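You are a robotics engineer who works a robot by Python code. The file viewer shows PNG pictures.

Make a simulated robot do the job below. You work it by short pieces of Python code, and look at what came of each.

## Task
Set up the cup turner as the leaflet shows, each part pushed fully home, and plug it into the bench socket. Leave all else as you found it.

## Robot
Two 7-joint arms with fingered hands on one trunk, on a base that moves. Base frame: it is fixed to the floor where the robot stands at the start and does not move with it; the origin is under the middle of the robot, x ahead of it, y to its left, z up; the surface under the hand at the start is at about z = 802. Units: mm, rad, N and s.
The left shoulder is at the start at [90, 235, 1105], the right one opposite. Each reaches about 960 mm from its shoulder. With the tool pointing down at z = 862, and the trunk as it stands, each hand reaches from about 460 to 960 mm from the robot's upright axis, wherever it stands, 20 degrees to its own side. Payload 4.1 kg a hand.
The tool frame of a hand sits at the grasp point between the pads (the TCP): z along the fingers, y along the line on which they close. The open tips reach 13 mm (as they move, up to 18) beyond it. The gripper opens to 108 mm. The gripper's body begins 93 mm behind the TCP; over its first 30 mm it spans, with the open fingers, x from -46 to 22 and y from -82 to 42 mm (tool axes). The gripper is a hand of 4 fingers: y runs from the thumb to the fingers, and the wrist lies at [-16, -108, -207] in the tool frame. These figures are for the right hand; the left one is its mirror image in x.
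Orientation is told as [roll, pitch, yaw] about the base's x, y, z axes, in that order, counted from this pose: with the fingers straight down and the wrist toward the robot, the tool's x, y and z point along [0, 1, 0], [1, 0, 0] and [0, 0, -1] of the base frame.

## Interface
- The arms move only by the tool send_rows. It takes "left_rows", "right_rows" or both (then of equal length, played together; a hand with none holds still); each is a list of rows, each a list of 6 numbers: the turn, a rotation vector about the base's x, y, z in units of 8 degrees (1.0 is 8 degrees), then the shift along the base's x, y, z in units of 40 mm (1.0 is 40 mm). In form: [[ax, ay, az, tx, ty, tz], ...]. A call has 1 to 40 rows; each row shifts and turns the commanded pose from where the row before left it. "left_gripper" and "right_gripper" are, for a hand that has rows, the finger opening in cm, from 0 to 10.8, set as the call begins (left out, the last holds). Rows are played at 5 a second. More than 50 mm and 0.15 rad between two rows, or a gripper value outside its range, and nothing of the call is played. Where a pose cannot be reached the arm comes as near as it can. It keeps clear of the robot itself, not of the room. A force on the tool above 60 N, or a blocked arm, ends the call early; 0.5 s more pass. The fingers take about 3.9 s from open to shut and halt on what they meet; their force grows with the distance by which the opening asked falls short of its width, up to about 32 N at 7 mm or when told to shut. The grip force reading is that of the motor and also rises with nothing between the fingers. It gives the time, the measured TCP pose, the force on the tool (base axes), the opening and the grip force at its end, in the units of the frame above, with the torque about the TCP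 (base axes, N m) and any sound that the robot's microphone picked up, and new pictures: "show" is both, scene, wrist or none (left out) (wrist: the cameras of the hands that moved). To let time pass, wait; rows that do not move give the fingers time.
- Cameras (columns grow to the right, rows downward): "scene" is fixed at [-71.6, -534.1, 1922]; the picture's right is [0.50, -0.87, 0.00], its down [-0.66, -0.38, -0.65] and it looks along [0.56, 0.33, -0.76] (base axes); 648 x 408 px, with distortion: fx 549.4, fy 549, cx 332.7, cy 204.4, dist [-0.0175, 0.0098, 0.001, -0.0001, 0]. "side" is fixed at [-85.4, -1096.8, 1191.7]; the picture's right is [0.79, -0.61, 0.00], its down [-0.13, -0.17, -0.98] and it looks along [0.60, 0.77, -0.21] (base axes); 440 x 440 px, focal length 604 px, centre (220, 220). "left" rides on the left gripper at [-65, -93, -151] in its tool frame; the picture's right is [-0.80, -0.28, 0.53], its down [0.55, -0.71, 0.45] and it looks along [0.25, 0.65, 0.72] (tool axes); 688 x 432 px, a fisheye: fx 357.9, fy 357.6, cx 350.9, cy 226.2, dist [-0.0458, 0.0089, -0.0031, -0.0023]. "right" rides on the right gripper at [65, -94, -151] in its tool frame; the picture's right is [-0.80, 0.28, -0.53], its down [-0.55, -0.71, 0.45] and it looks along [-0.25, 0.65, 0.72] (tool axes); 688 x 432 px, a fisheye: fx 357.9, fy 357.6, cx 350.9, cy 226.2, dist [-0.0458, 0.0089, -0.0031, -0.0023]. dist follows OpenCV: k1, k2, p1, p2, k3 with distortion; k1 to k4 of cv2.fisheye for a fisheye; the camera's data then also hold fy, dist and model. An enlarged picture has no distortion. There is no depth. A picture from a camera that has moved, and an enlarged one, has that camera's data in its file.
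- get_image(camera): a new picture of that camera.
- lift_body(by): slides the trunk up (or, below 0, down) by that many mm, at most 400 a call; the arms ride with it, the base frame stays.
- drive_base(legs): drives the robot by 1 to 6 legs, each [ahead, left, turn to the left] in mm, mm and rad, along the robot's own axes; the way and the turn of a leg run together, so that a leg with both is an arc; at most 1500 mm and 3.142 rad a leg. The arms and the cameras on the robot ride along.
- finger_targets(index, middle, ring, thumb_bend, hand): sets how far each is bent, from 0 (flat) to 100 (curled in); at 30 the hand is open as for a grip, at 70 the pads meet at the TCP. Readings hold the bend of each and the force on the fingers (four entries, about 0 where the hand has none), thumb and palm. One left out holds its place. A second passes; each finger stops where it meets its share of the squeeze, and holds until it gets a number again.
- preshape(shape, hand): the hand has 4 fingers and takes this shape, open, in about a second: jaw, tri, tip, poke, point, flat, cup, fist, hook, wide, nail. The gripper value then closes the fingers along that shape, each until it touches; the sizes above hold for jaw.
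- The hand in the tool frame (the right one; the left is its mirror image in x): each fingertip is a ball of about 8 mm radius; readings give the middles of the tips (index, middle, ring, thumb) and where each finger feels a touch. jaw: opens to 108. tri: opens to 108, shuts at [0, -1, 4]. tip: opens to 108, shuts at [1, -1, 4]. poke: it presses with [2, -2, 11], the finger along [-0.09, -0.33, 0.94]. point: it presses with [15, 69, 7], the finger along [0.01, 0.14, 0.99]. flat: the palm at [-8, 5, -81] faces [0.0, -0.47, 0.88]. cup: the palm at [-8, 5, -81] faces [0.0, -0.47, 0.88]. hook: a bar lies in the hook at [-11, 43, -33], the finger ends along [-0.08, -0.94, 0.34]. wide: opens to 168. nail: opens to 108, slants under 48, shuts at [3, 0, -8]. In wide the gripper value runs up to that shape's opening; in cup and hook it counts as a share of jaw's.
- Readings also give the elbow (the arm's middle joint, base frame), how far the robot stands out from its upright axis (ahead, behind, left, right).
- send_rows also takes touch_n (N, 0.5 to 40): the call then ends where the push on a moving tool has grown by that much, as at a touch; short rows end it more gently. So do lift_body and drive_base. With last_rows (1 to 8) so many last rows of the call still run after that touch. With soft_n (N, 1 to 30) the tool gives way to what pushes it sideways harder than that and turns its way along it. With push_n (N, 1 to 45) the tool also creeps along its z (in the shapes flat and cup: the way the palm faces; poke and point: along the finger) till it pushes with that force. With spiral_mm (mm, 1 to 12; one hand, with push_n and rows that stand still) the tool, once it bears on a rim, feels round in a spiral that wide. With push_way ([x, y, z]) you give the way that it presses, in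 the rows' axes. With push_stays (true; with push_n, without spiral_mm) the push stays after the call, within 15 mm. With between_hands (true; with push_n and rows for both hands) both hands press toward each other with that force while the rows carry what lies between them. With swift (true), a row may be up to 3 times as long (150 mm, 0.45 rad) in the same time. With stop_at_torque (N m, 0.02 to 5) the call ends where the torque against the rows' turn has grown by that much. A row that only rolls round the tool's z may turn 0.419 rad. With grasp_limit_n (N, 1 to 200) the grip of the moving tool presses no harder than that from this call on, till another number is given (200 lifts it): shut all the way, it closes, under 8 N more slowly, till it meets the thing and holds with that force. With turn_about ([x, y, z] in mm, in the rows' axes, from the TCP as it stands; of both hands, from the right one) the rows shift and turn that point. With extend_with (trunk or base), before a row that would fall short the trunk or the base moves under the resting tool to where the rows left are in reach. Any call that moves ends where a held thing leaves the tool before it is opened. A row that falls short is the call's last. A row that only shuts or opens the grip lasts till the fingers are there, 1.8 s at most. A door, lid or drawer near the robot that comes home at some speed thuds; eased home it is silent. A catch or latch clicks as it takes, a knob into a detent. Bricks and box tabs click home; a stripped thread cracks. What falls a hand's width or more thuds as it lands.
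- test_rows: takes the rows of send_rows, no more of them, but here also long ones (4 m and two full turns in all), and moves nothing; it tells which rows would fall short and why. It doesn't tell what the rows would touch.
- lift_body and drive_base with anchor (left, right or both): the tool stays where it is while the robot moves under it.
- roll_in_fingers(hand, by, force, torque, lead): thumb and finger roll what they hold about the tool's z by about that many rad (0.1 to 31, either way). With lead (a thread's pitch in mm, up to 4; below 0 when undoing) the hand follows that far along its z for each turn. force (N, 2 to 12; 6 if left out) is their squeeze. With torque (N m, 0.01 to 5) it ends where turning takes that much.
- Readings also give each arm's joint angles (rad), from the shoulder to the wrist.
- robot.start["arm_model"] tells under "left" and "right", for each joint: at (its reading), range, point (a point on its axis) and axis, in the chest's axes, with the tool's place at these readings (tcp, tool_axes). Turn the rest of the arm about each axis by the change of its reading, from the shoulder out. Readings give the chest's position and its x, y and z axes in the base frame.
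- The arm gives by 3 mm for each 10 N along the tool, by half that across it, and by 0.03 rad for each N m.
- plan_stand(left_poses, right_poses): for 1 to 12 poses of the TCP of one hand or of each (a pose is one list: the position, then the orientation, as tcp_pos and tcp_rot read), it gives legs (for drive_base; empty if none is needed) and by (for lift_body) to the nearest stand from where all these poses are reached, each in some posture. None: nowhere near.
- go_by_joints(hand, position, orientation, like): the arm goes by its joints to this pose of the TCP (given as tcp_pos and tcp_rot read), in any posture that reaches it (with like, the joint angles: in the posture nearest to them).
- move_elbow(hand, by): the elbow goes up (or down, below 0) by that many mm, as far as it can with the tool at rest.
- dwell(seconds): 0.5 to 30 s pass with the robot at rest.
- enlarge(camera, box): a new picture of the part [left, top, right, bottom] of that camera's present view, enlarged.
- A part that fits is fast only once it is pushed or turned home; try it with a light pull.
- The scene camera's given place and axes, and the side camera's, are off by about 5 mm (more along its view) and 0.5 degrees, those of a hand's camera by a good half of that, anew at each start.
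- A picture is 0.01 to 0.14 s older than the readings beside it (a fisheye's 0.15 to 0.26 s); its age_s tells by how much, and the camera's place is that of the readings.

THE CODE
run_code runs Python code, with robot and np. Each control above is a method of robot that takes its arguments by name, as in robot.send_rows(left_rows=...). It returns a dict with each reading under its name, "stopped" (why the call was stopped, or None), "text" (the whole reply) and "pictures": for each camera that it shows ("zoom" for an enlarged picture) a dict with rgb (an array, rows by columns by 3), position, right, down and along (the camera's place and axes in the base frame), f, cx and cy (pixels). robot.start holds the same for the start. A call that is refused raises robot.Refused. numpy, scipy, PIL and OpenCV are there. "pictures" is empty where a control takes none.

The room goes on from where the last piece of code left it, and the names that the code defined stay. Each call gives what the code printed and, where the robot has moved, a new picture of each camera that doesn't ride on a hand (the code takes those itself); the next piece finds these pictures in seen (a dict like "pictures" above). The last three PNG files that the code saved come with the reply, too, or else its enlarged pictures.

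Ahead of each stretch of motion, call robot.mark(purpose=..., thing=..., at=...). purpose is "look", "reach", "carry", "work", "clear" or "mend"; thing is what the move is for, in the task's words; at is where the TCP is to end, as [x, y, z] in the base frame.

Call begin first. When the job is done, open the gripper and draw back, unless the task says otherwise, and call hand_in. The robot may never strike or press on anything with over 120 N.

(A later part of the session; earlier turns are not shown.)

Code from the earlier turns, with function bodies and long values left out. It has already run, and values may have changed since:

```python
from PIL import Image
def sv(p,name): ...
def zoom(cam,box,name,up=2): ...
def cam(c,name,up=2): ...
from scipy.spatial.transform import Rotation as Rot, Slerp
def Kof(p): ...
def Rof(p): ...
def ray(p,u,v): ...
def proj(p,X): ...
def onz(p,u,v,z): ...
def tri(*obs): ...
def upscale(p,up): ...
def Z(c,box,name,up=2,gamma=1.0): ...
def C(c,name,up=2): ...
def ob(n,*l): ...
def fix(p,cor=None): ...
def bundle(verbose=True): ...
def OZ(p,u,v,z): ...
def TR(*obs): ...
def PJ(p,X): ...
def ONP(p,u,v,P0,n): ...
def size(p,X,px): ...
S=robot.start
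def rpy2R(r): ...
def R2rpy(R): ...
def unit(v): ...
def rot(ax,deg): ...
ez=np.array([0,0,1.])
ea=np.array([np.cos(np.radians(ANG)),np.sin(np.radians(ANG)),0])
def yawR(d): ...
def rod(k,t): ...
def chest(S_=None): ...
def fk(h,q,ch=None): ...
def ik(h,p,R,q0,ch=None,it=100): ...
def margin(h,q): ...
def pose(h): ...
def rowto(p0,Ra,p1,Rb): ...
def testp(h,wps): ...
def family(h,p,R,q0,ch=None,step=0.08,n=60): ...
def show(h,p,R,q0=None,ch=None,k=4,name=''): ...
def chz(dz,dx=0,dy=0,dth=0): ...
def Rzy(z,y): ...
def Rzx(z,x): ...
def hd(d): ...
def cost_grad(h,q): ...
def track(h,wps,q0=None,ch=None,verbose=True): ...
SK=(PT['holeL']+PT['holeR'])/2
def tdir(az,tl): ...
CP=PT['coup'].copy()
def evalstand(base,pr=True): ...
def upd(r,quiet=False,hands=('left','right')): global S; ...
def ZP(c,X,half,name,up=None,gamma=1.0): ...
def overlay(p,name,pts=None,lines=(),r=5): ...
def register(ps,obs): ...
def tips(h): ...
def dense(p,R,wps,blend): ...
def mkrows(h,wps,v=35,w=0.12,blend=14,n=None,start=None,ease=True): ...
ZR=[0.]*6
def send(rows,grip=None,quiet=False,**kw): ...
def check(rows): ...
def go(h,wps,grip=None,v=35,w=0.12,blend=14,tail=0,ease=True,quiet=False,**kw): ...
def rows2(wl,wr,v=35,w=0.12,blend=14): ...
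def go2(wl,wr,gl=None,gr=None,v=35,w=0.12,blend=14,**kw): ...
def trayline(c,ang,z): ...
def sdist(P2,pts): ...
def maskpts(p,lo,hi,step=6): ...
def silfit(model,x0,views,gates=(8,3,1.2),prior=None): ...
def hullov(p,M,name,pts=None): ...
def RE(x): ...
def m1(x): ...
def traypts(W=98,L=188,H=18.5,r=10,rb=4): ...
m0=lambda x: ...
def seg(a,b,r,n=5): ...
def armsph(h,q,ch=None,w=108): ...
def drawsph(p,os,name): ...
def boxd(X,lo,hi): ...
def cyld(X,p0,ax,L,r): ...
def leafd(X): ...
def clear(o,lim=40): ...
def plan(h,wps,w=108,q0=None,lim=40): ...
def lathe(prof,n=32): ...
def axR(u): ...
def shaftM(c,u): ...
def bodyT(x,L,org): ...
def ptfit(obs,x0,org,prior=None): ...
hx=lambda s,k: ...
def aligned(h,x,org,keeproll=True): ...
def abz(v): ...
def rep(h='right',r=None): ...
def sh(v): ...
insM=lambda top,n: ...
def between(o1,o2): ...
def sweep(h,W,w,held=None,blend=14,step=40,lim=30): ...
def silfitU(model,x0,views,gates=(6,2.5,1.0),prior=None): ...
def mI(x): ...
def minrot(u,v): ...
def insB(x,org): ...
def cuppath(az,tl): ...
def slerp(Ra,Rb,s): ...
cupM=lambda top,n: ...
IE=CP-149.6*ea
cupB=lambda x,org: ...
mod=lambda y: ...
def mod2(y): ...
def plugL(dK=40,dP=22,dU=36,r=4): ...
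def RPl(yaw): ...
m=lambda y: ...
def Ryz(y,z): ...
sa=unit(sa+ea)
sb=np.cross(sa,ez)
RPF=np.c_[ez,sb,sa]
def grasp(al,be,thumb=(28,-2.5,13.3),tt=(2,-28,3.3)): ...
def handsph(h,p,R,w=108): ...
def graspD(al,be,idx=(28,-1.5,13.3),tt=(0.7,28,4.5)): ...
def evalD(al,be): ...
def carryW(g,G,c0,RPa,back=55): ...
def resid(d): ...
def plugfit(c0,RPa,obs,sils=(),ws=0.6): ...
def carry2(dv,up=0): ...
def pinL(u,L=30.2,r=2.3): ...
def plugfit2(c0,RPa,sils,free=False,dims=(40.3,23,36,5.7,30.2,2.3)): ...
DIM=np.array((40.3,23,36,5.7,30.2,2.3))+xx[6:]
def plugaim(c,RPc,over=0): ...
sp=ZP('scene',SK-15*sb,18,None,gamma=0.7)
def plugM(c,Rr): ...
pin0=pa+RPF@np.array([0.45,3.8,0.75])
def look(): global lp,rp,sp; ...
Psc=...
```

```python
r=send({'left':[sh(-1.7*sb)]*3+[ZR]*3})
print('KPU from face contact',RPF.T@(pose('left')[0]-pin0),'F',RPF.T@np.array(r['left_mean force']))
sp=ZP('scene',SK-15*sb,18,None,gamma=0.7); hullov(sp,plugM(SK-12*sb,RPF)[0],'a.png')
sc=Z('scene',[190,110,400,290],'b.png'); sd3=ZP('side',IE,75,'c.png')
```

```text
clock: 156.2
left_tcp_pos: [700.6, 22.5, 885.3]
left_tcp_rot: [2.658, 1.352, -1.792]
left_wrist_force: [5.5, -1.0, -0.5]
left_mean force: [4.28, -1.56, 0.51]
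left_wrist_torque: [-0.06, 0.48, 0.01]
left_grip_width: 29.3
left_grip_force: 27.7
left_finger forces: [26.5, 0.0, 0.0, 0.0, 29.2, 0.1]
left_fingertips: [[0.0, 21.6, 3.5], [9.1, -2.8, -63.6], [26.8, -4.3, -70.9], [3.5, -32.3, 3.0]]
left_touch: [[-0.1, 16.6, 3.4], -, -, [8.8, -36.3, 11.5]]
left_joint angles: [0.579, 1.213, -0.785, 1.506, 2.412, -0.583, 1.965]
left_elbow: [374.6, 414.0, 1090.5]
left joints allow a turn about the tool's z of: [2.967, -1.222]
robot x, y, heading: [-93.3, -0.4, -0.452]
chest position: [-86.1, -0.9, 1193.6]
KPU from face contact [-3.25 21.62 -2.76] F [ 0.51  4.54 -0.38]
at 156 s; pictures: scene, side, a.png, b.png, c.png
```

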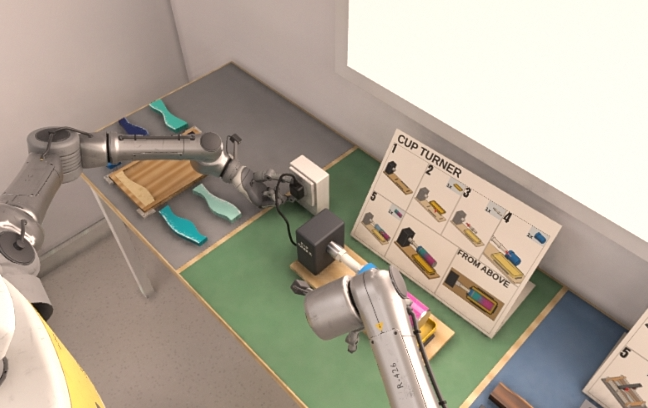

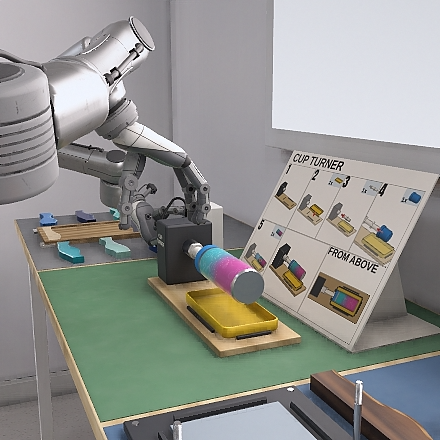

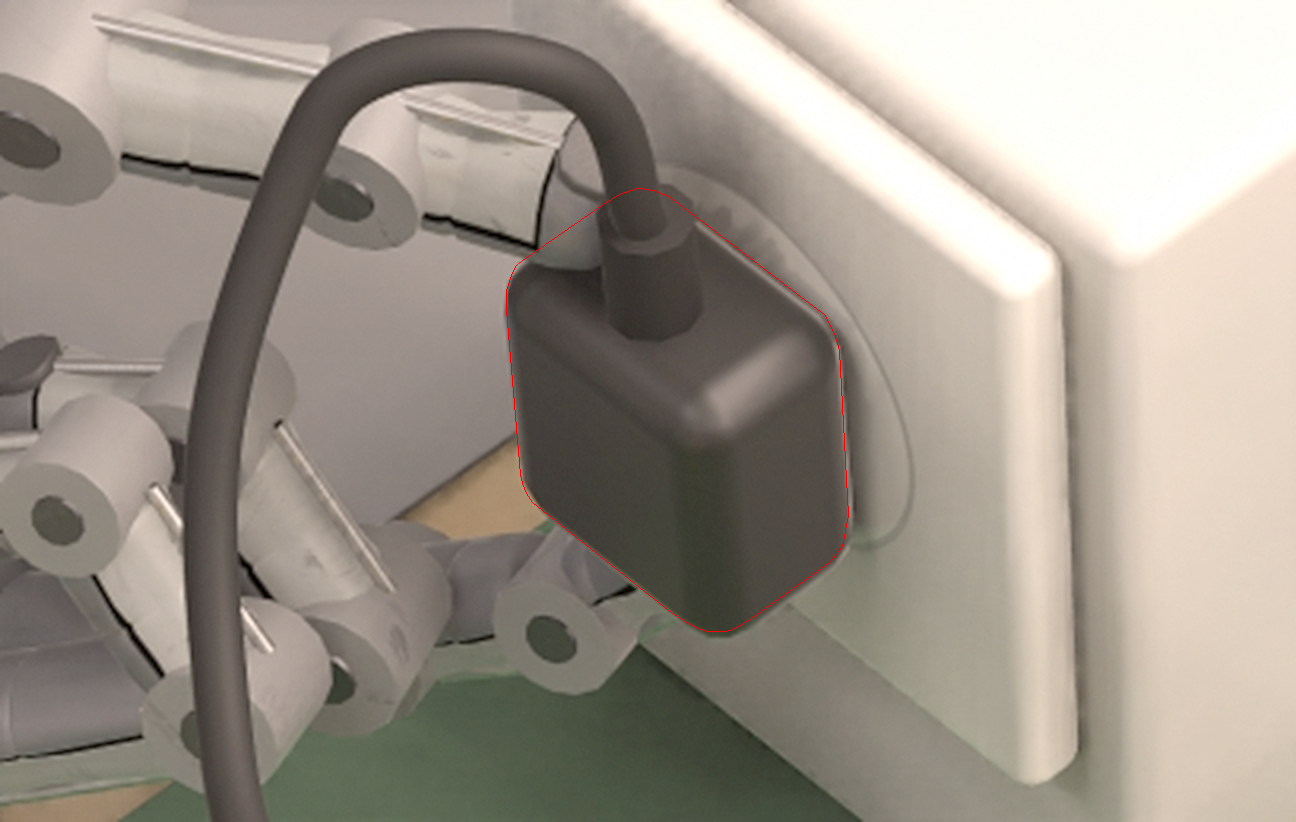

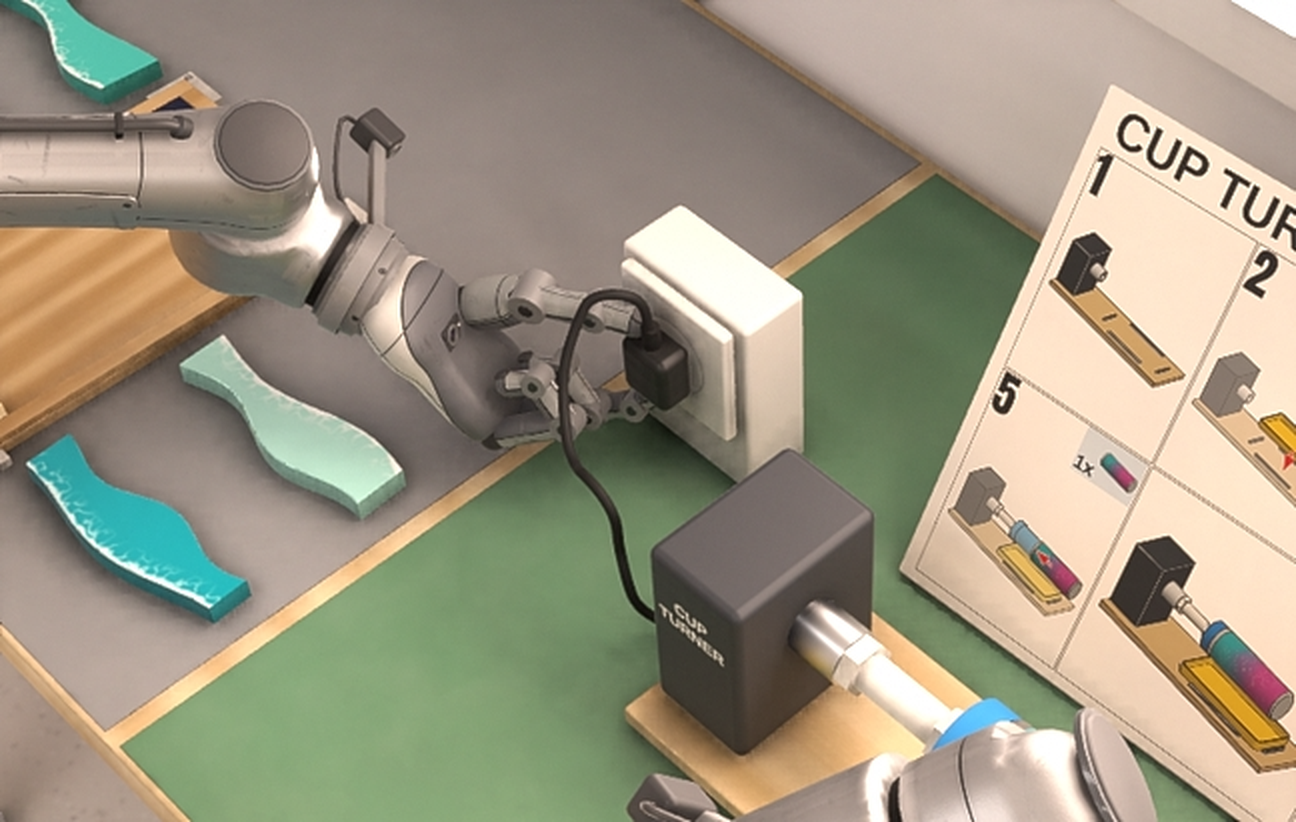

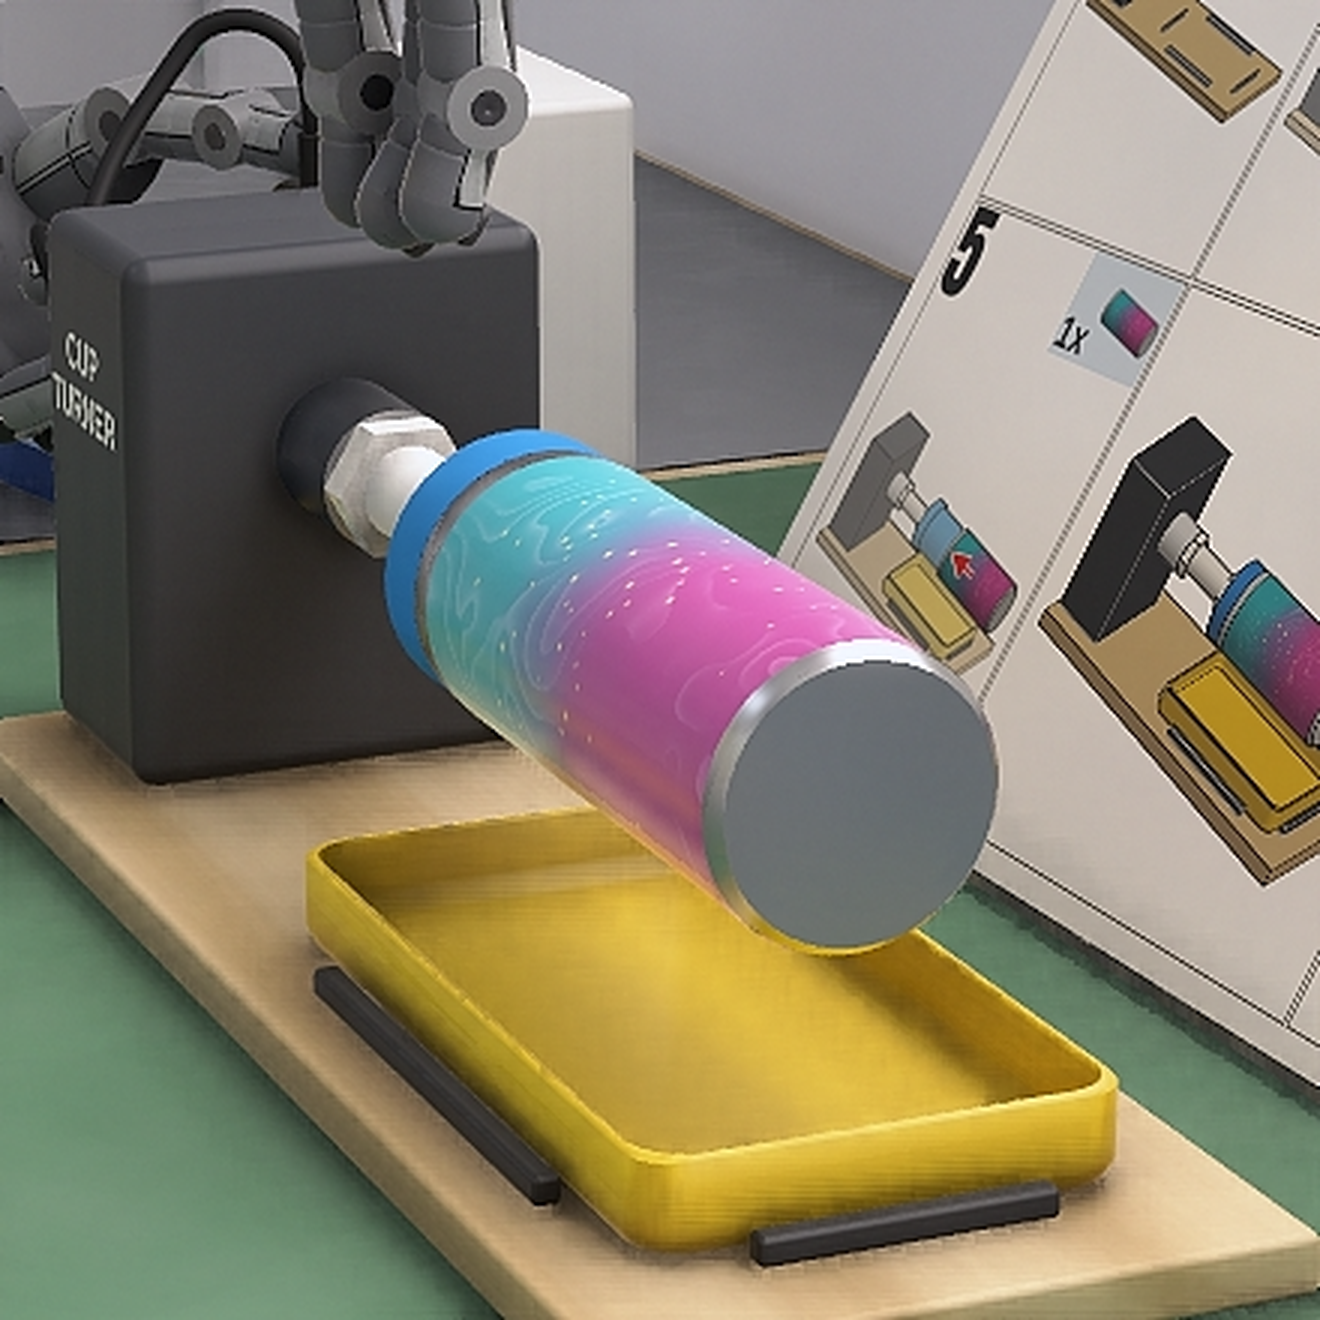

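```python
pa,Ra=pose('left'); pb=pa+2*sb+4*ez
W=[(pb+38*sa-14*sb+3*ez,Ra),(pb+55*sa-60*sb+70*ez,Ra),(pb+55*sa-170*sb+130*ez,Ra)]
sweep('left',[(pb,Ra)]+W,52,blend=8,step=20); print(check({'left':mkrows('left',W,v=20,blend=8)}))
robot.mark(purpose='clear',thing='plug',at=[float(v) for v in W[-1][0]])
r=send({'left':[sh(1.2*sb)]*2+[ZR]+[sh(1.35*ez)]*3+[ZR]},{'left':5.2})
print({k:RPF.T@(v-(SK-11.5*sb)) for k,v in tips('left').items()})
look()
```

```text
err 0.000 margin 0.13
[701.  38. 890.] m 0.45 elb [ 369.  419. 1092.] table-fingers 25, socket-fingers 4, wave-fingers 12 | other 
[699.  57. 893.] m 0.43 elb [ 361.  429. 1094.] table-fingers 27, socket-fingers 11, wave-fingers 14 | other 
[691.  68. 905.] m 0.42 elb [ 353.  441. 1103.] socket-fingers 21, wave-fingers 26 | other 
[682.  75. 921.] m 0.41 elb [ 345.  453. 1116.]  | other 
[672.  82. 938.] m 0.40 elb [ 337.  464. 1130.]  | other 
[662.  88. 953.] m 0.38 elb [ 328.  474. 1143.]  | other 
[648.  94. 965.] m 0.36 elb [ 318.  485. 1157.]  | other 
[631.  98. 975.] m 0.33 elb [ 306.  494. 1170.]  | other 
[614. 103. 985.] m 0.30 elb [ 295.  503. 1184.]  | other 
[597. 108. 994.] m 0.26 elb [ 283.  511. 1199.]  | other 
[ 580.  112. 1004.] m 0.21 elb [ 271.  517. 1215.]  | other 
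[ 563.  117. 1014.] m 0.15 elb [ 259.  522. 1231.]  | other 
[ 553.  120. 1019.] m 0.13 elb [ 251.  526. 1238.]  | other 
(True, 'every row is in reach\nleft fingertips at the last pose, as now bent (base frame): [[551.0, 115.0, 998.0], [525.0, 181.0, 1009.0], [506.0, 183.0, 1010.0], [550.0, 125.0, 1051.0]]')
clock: 158.0
left_tcp_pos: [700.2, 24.0, 887.6]
left_tcp_rot: [2.719, 1.356, -1.733]
left_wrist_force: [0.3, 0.4, -0.2]
left_wrist_torque: [0.02, 0.03, 0.0]
left_grip_width: 53.1
left_grip_force: 0.1
left_finger forces: [0.0, 0.0, 0.0, 0.0, 0.4, 0.0]
left_fingertips: [[-0.3, 32.8, 5.1], [9.9, -4.7, -50.8], [26.8, -7.4, -60.1], [3.3, -34.0, 2.7]]
left_touch: [-, -, -, [6.7, -33.0, 9.6]]
left_joint angles: [0.581, 1.216, -0.782, 1.51, 2.407, -0.581, 1.962]
left_elbow: [370.4, 415.6, 1091.8]
left joints allow a turn about the tool's z of: [2.967, -1.222]
robot x, y, heading: [-93.3, -0.4, -0.452]
chest position: [-86.9, 0.1, 1192.1]
{'I': array([-32.07,   2.78,  -0.12]), 'M': array([ -5.41, -34.81,  49.99]), 'R': array([ -3.1 , -54.15,  50.09]), 'T': array([33.04, -3.  , 14.29])}
at 158 s; pictures: scene, side, a.png, b.png, c.png
```

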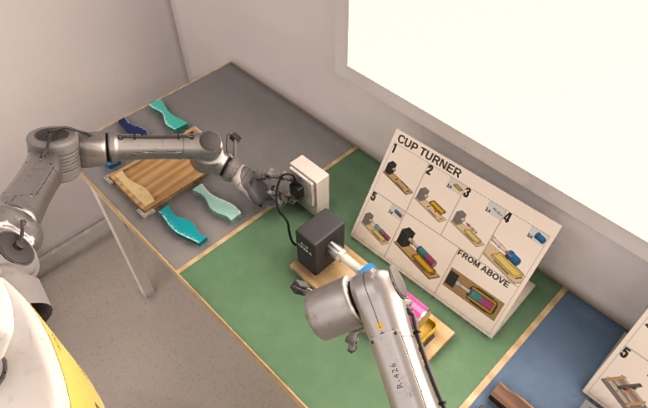

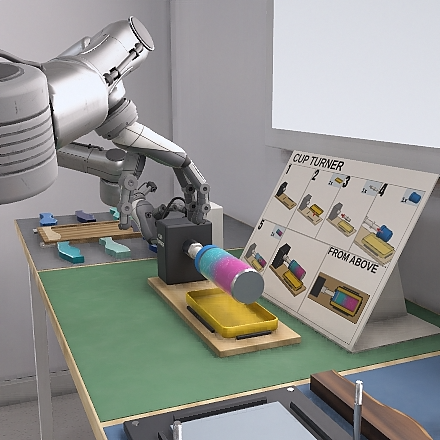

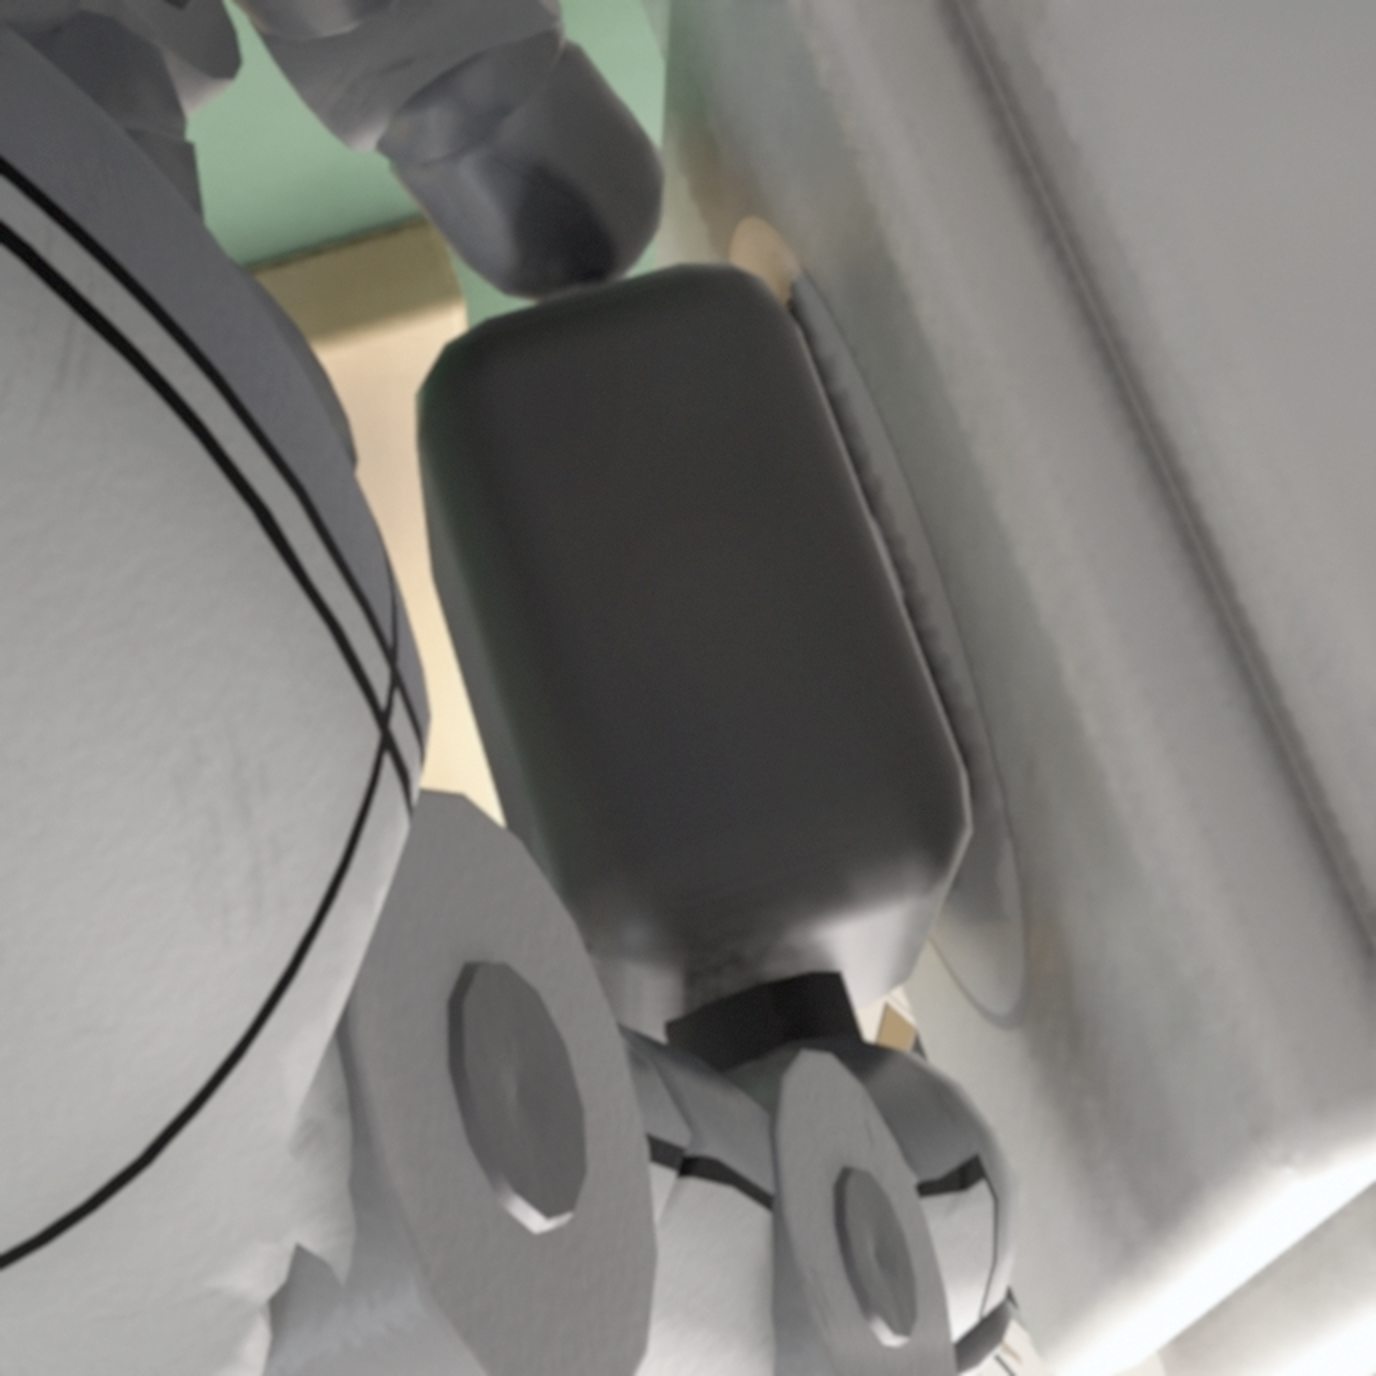

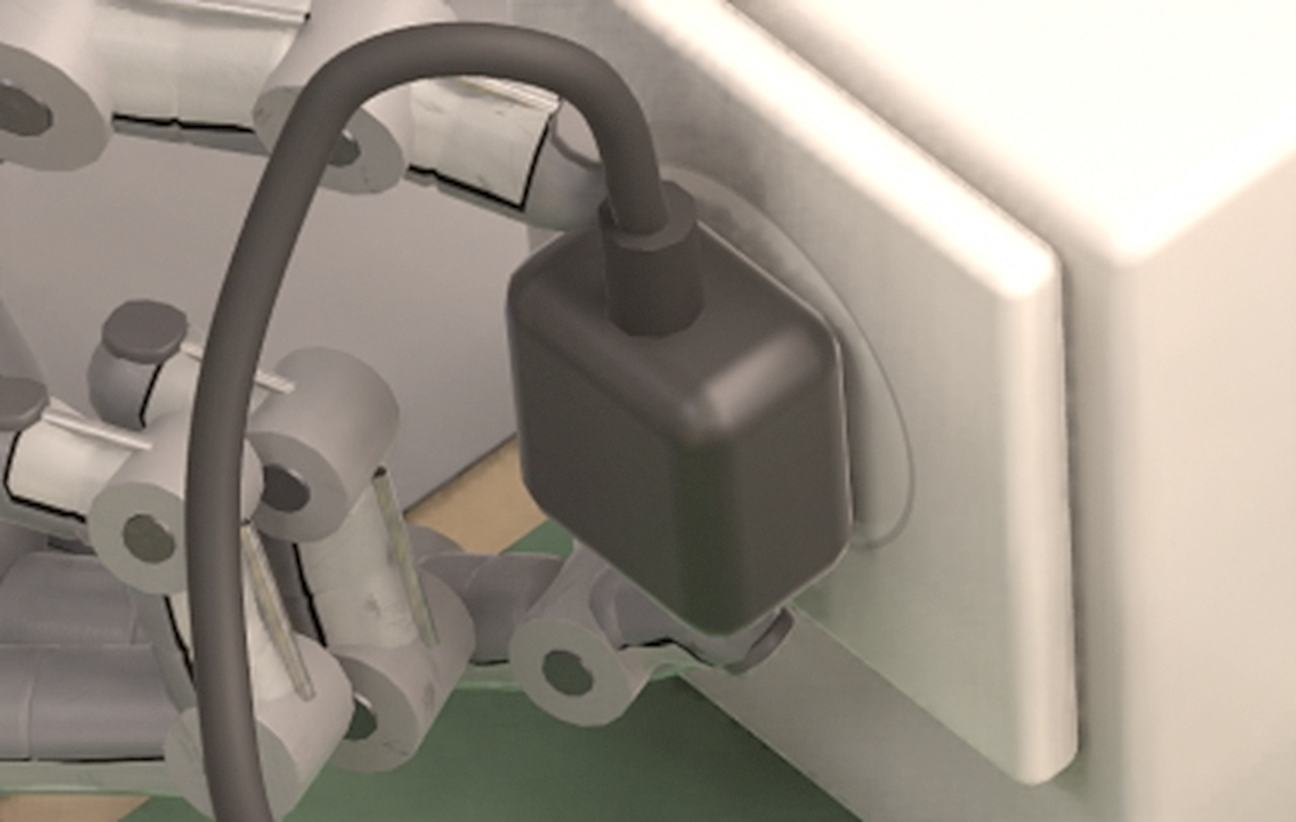

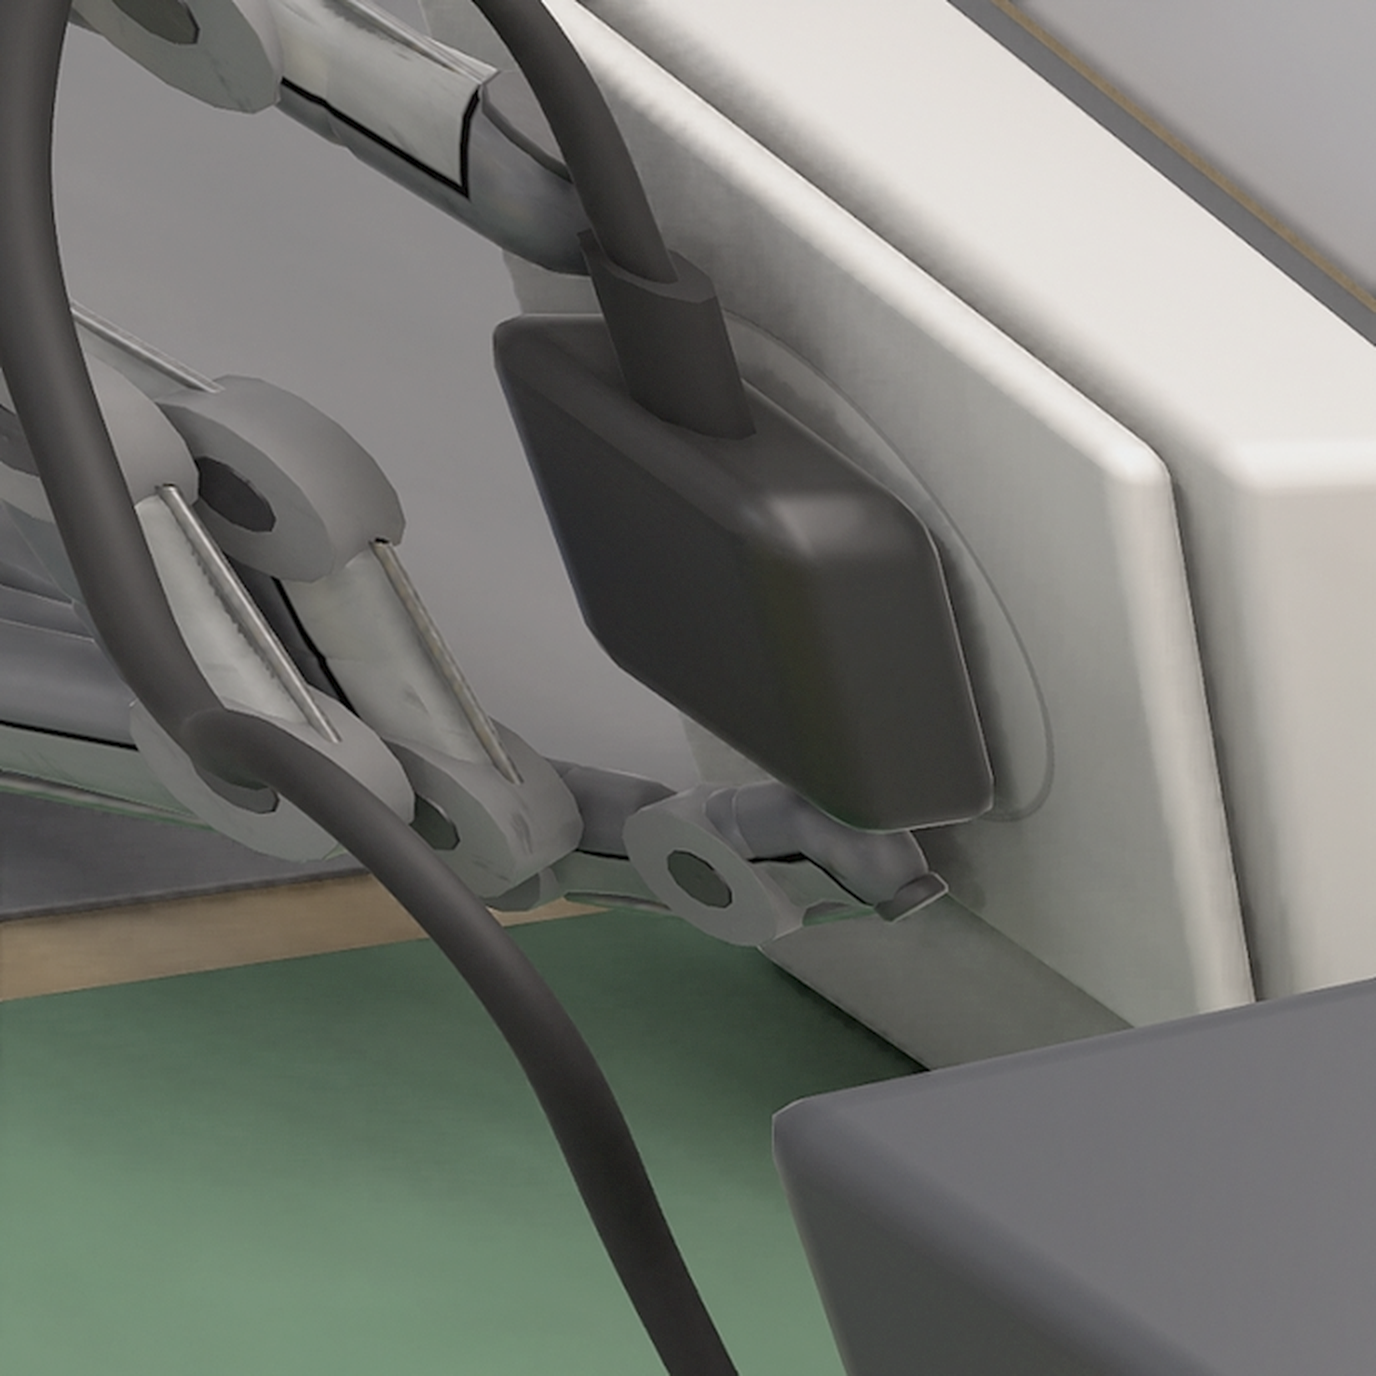

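```python
pb,Ra=pose('left')
W=[(pb+40*sa-15*sb+3*ez,Ra),(pb+55*sa-45*sb+45*ez,Ra),(pb+65*sa-160*sb+125*ez,Ra)]
robot.mark(purpose='clear',thing='plug',at=[float(v) for v in W[-1][0]])
r=go('left',W[:2],v=14,blend=8,quiet=True); print(r['stopped'],r.get('heard'))
if not r['stopped']: r=go('left',W[2:],grip=9.5,v=24)
sp=ZP('scene',SK-15*sb,30,None,gamma=0.7); hullov(sp,plugM(SK-12*sb,RPF)[0],'a.png')
r3=C('right','b.png')
a0=robot.start['pictures']['scene']['rgb']; a1=robot.get_image(camera='scene')['pictures']['scene']['rgb']
Image.fromarray(np.vstack([a0,a1])).resize((1296,1632),Image.LANCZOS).save('c.png')
```

```text
None None
clock: 162.1
left_tcp_pos: [564.5, 128.5, 1012.3]
left_tcp_rot: [2.713, 1.359, -1.735]
left_wrist_force: [0.3, 0.0, -0.1]
left_wrist_torque: [-0.01, 0.0, 0.0]
left_grip_width: 95.6
left_grip_force: 0.1
left_finger forces: [0.1, 0.0, 0.0, 0.0, 0.0, 0.0]
left_fingertips: [[0.5, 55.6, 3.9], [9.9, -4.7, -50.8], [26.8, -7.4, -60.1], [6.7, -56.3, 2.7]]
left_joint angles: [-0.281, 1.588, 0.077, 2.047, 2.505, -0.55, 2.073]
left_elbow: [237.3, 535.5, 1199.1]
left joints allow a turn about the tool's z of: [6.283, -1.396]
robot x, y, heading: [-93.3, -0.4, -0.452]
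chest position: [-87.1, 1.4, 1192.3]
at 162 s; pictures: scene, side, a.png, b.png, c.png
```

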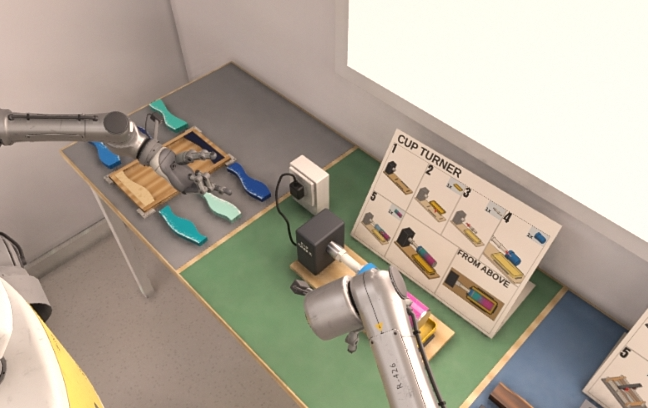

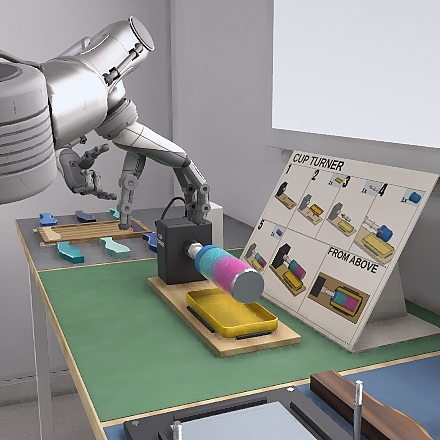

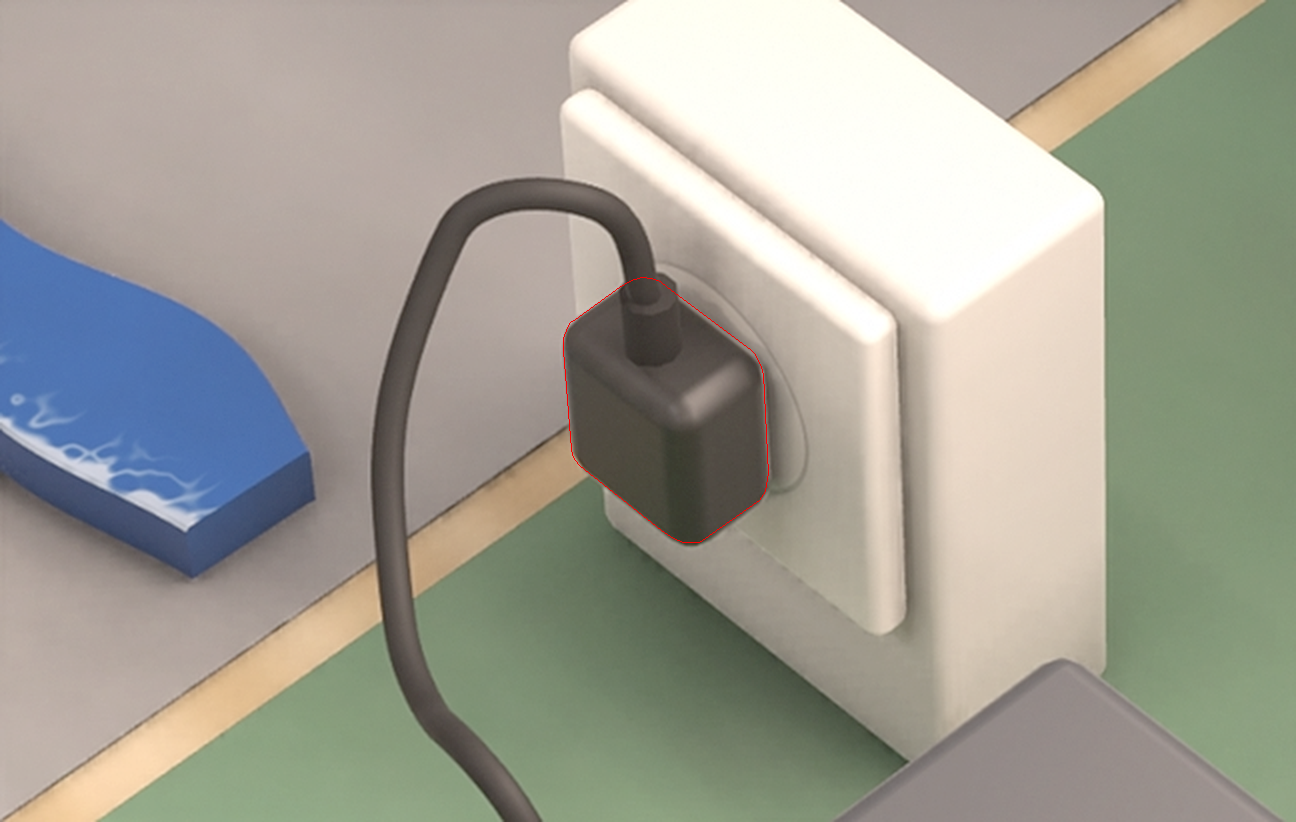

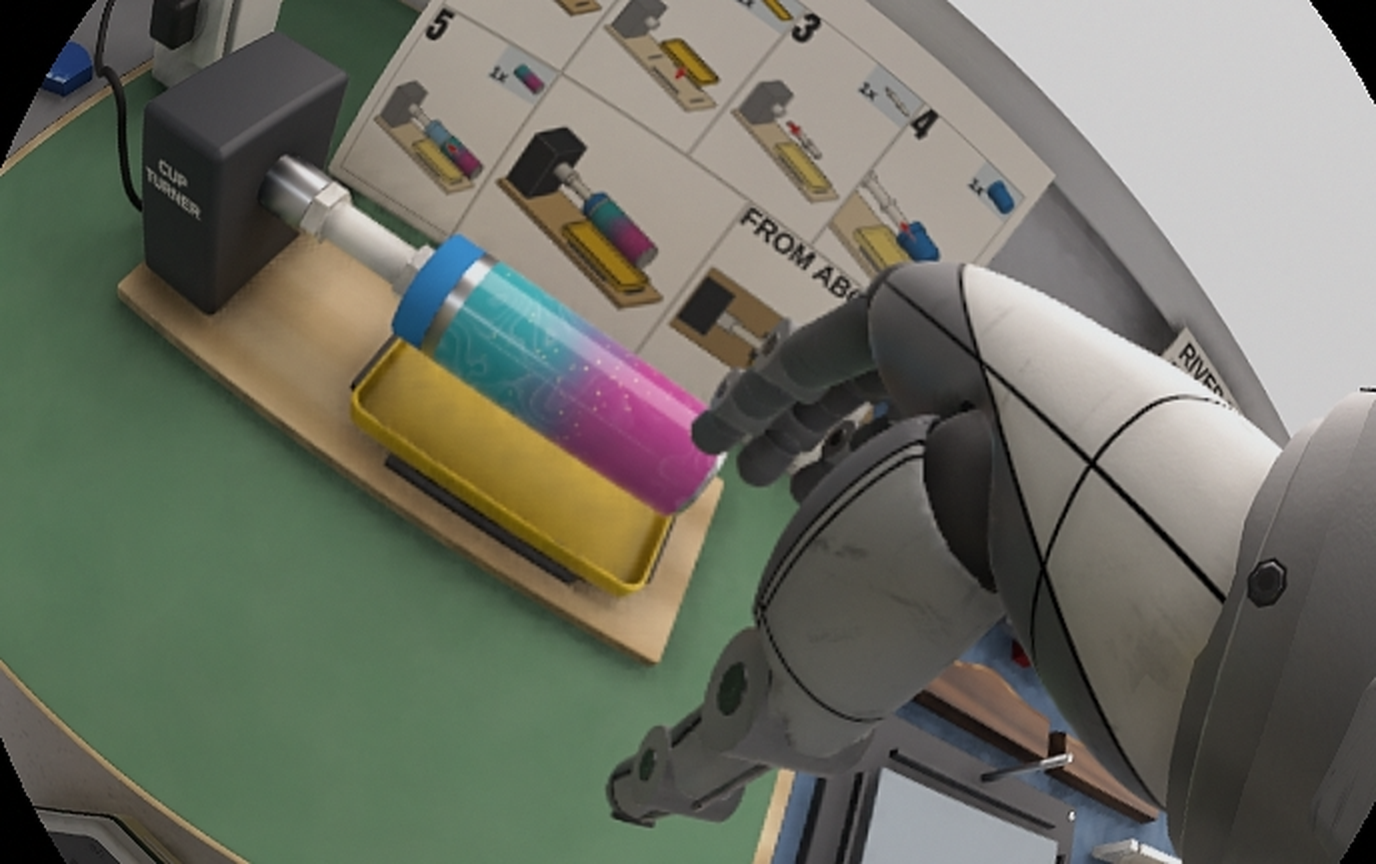

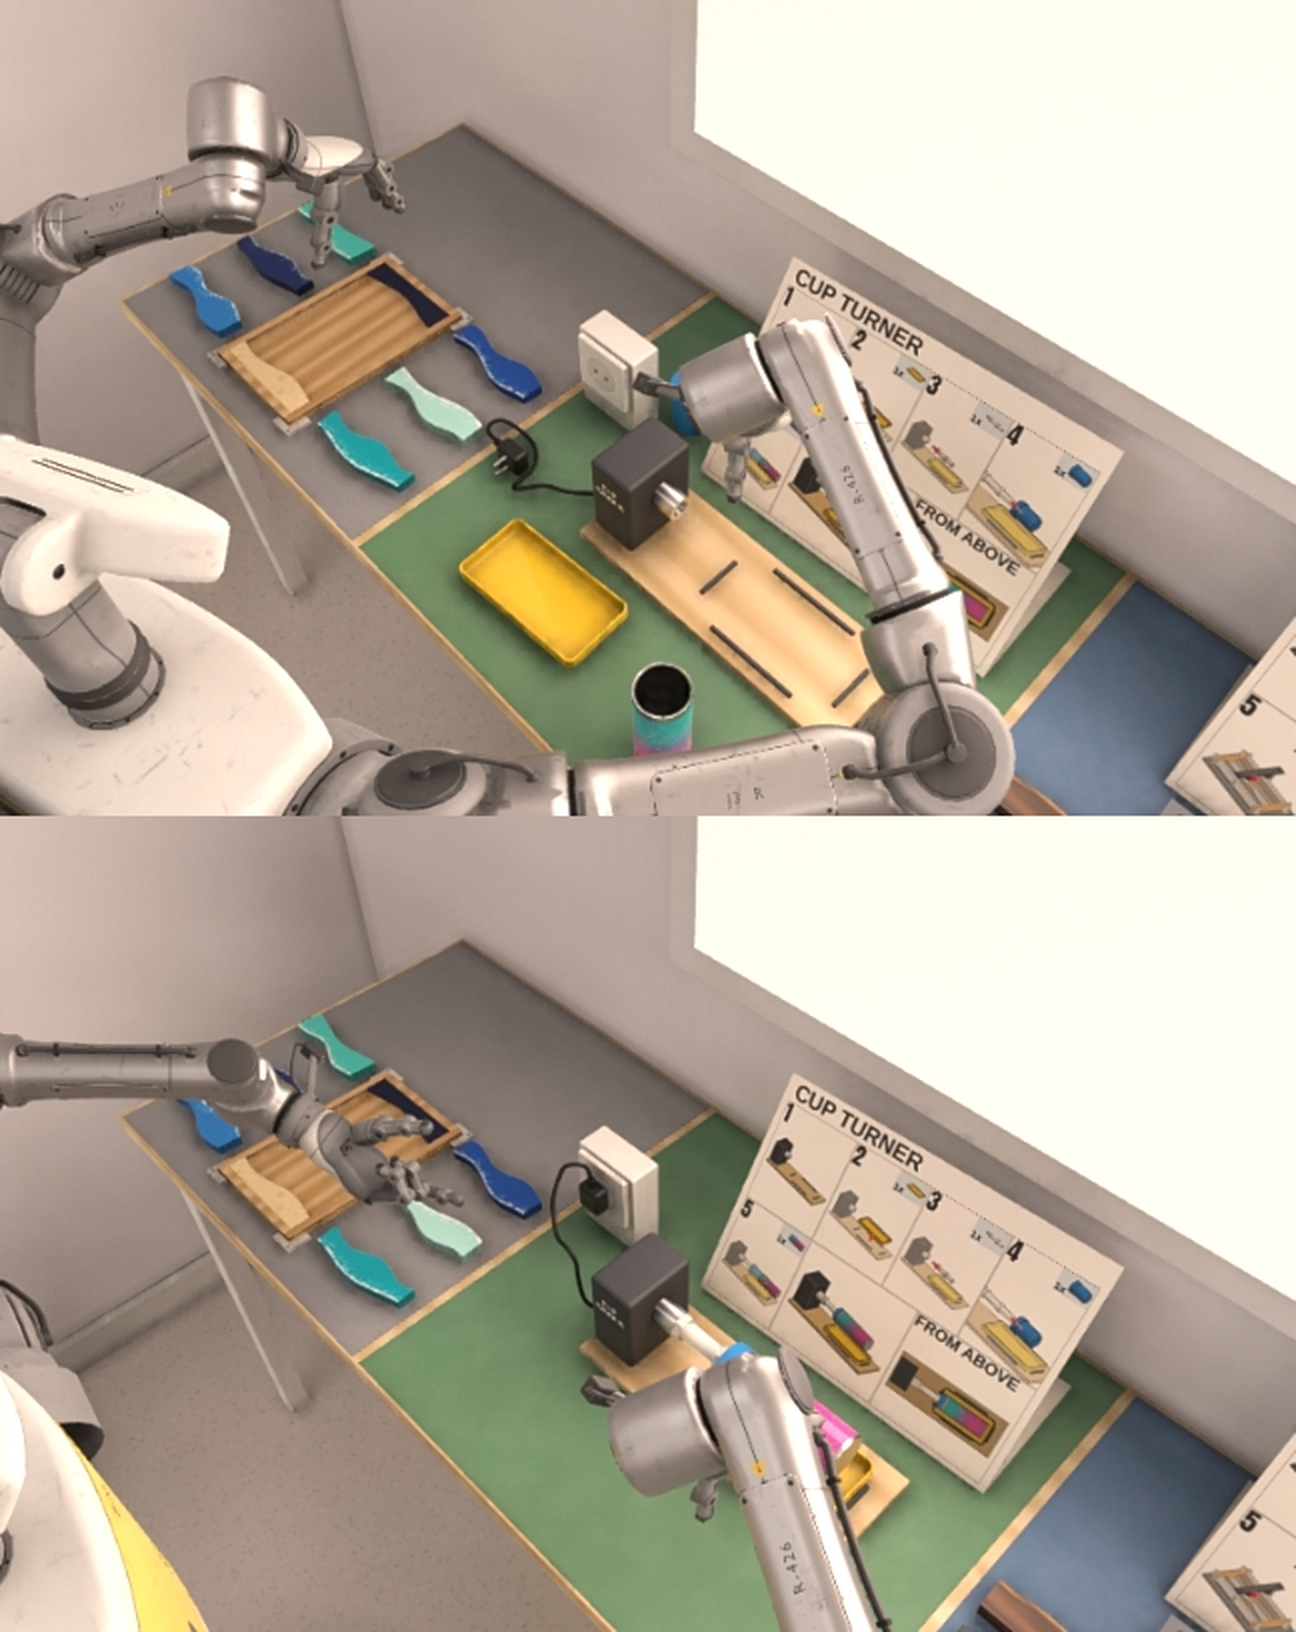

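```python
ZP('right',CP-40*ea,65,'a.png'); C('left','b.png'); ZP('scene',CP-30*ea,26,'c.png')
```

```text
at 162 s; pictures: a.png, b.png, c.png
```

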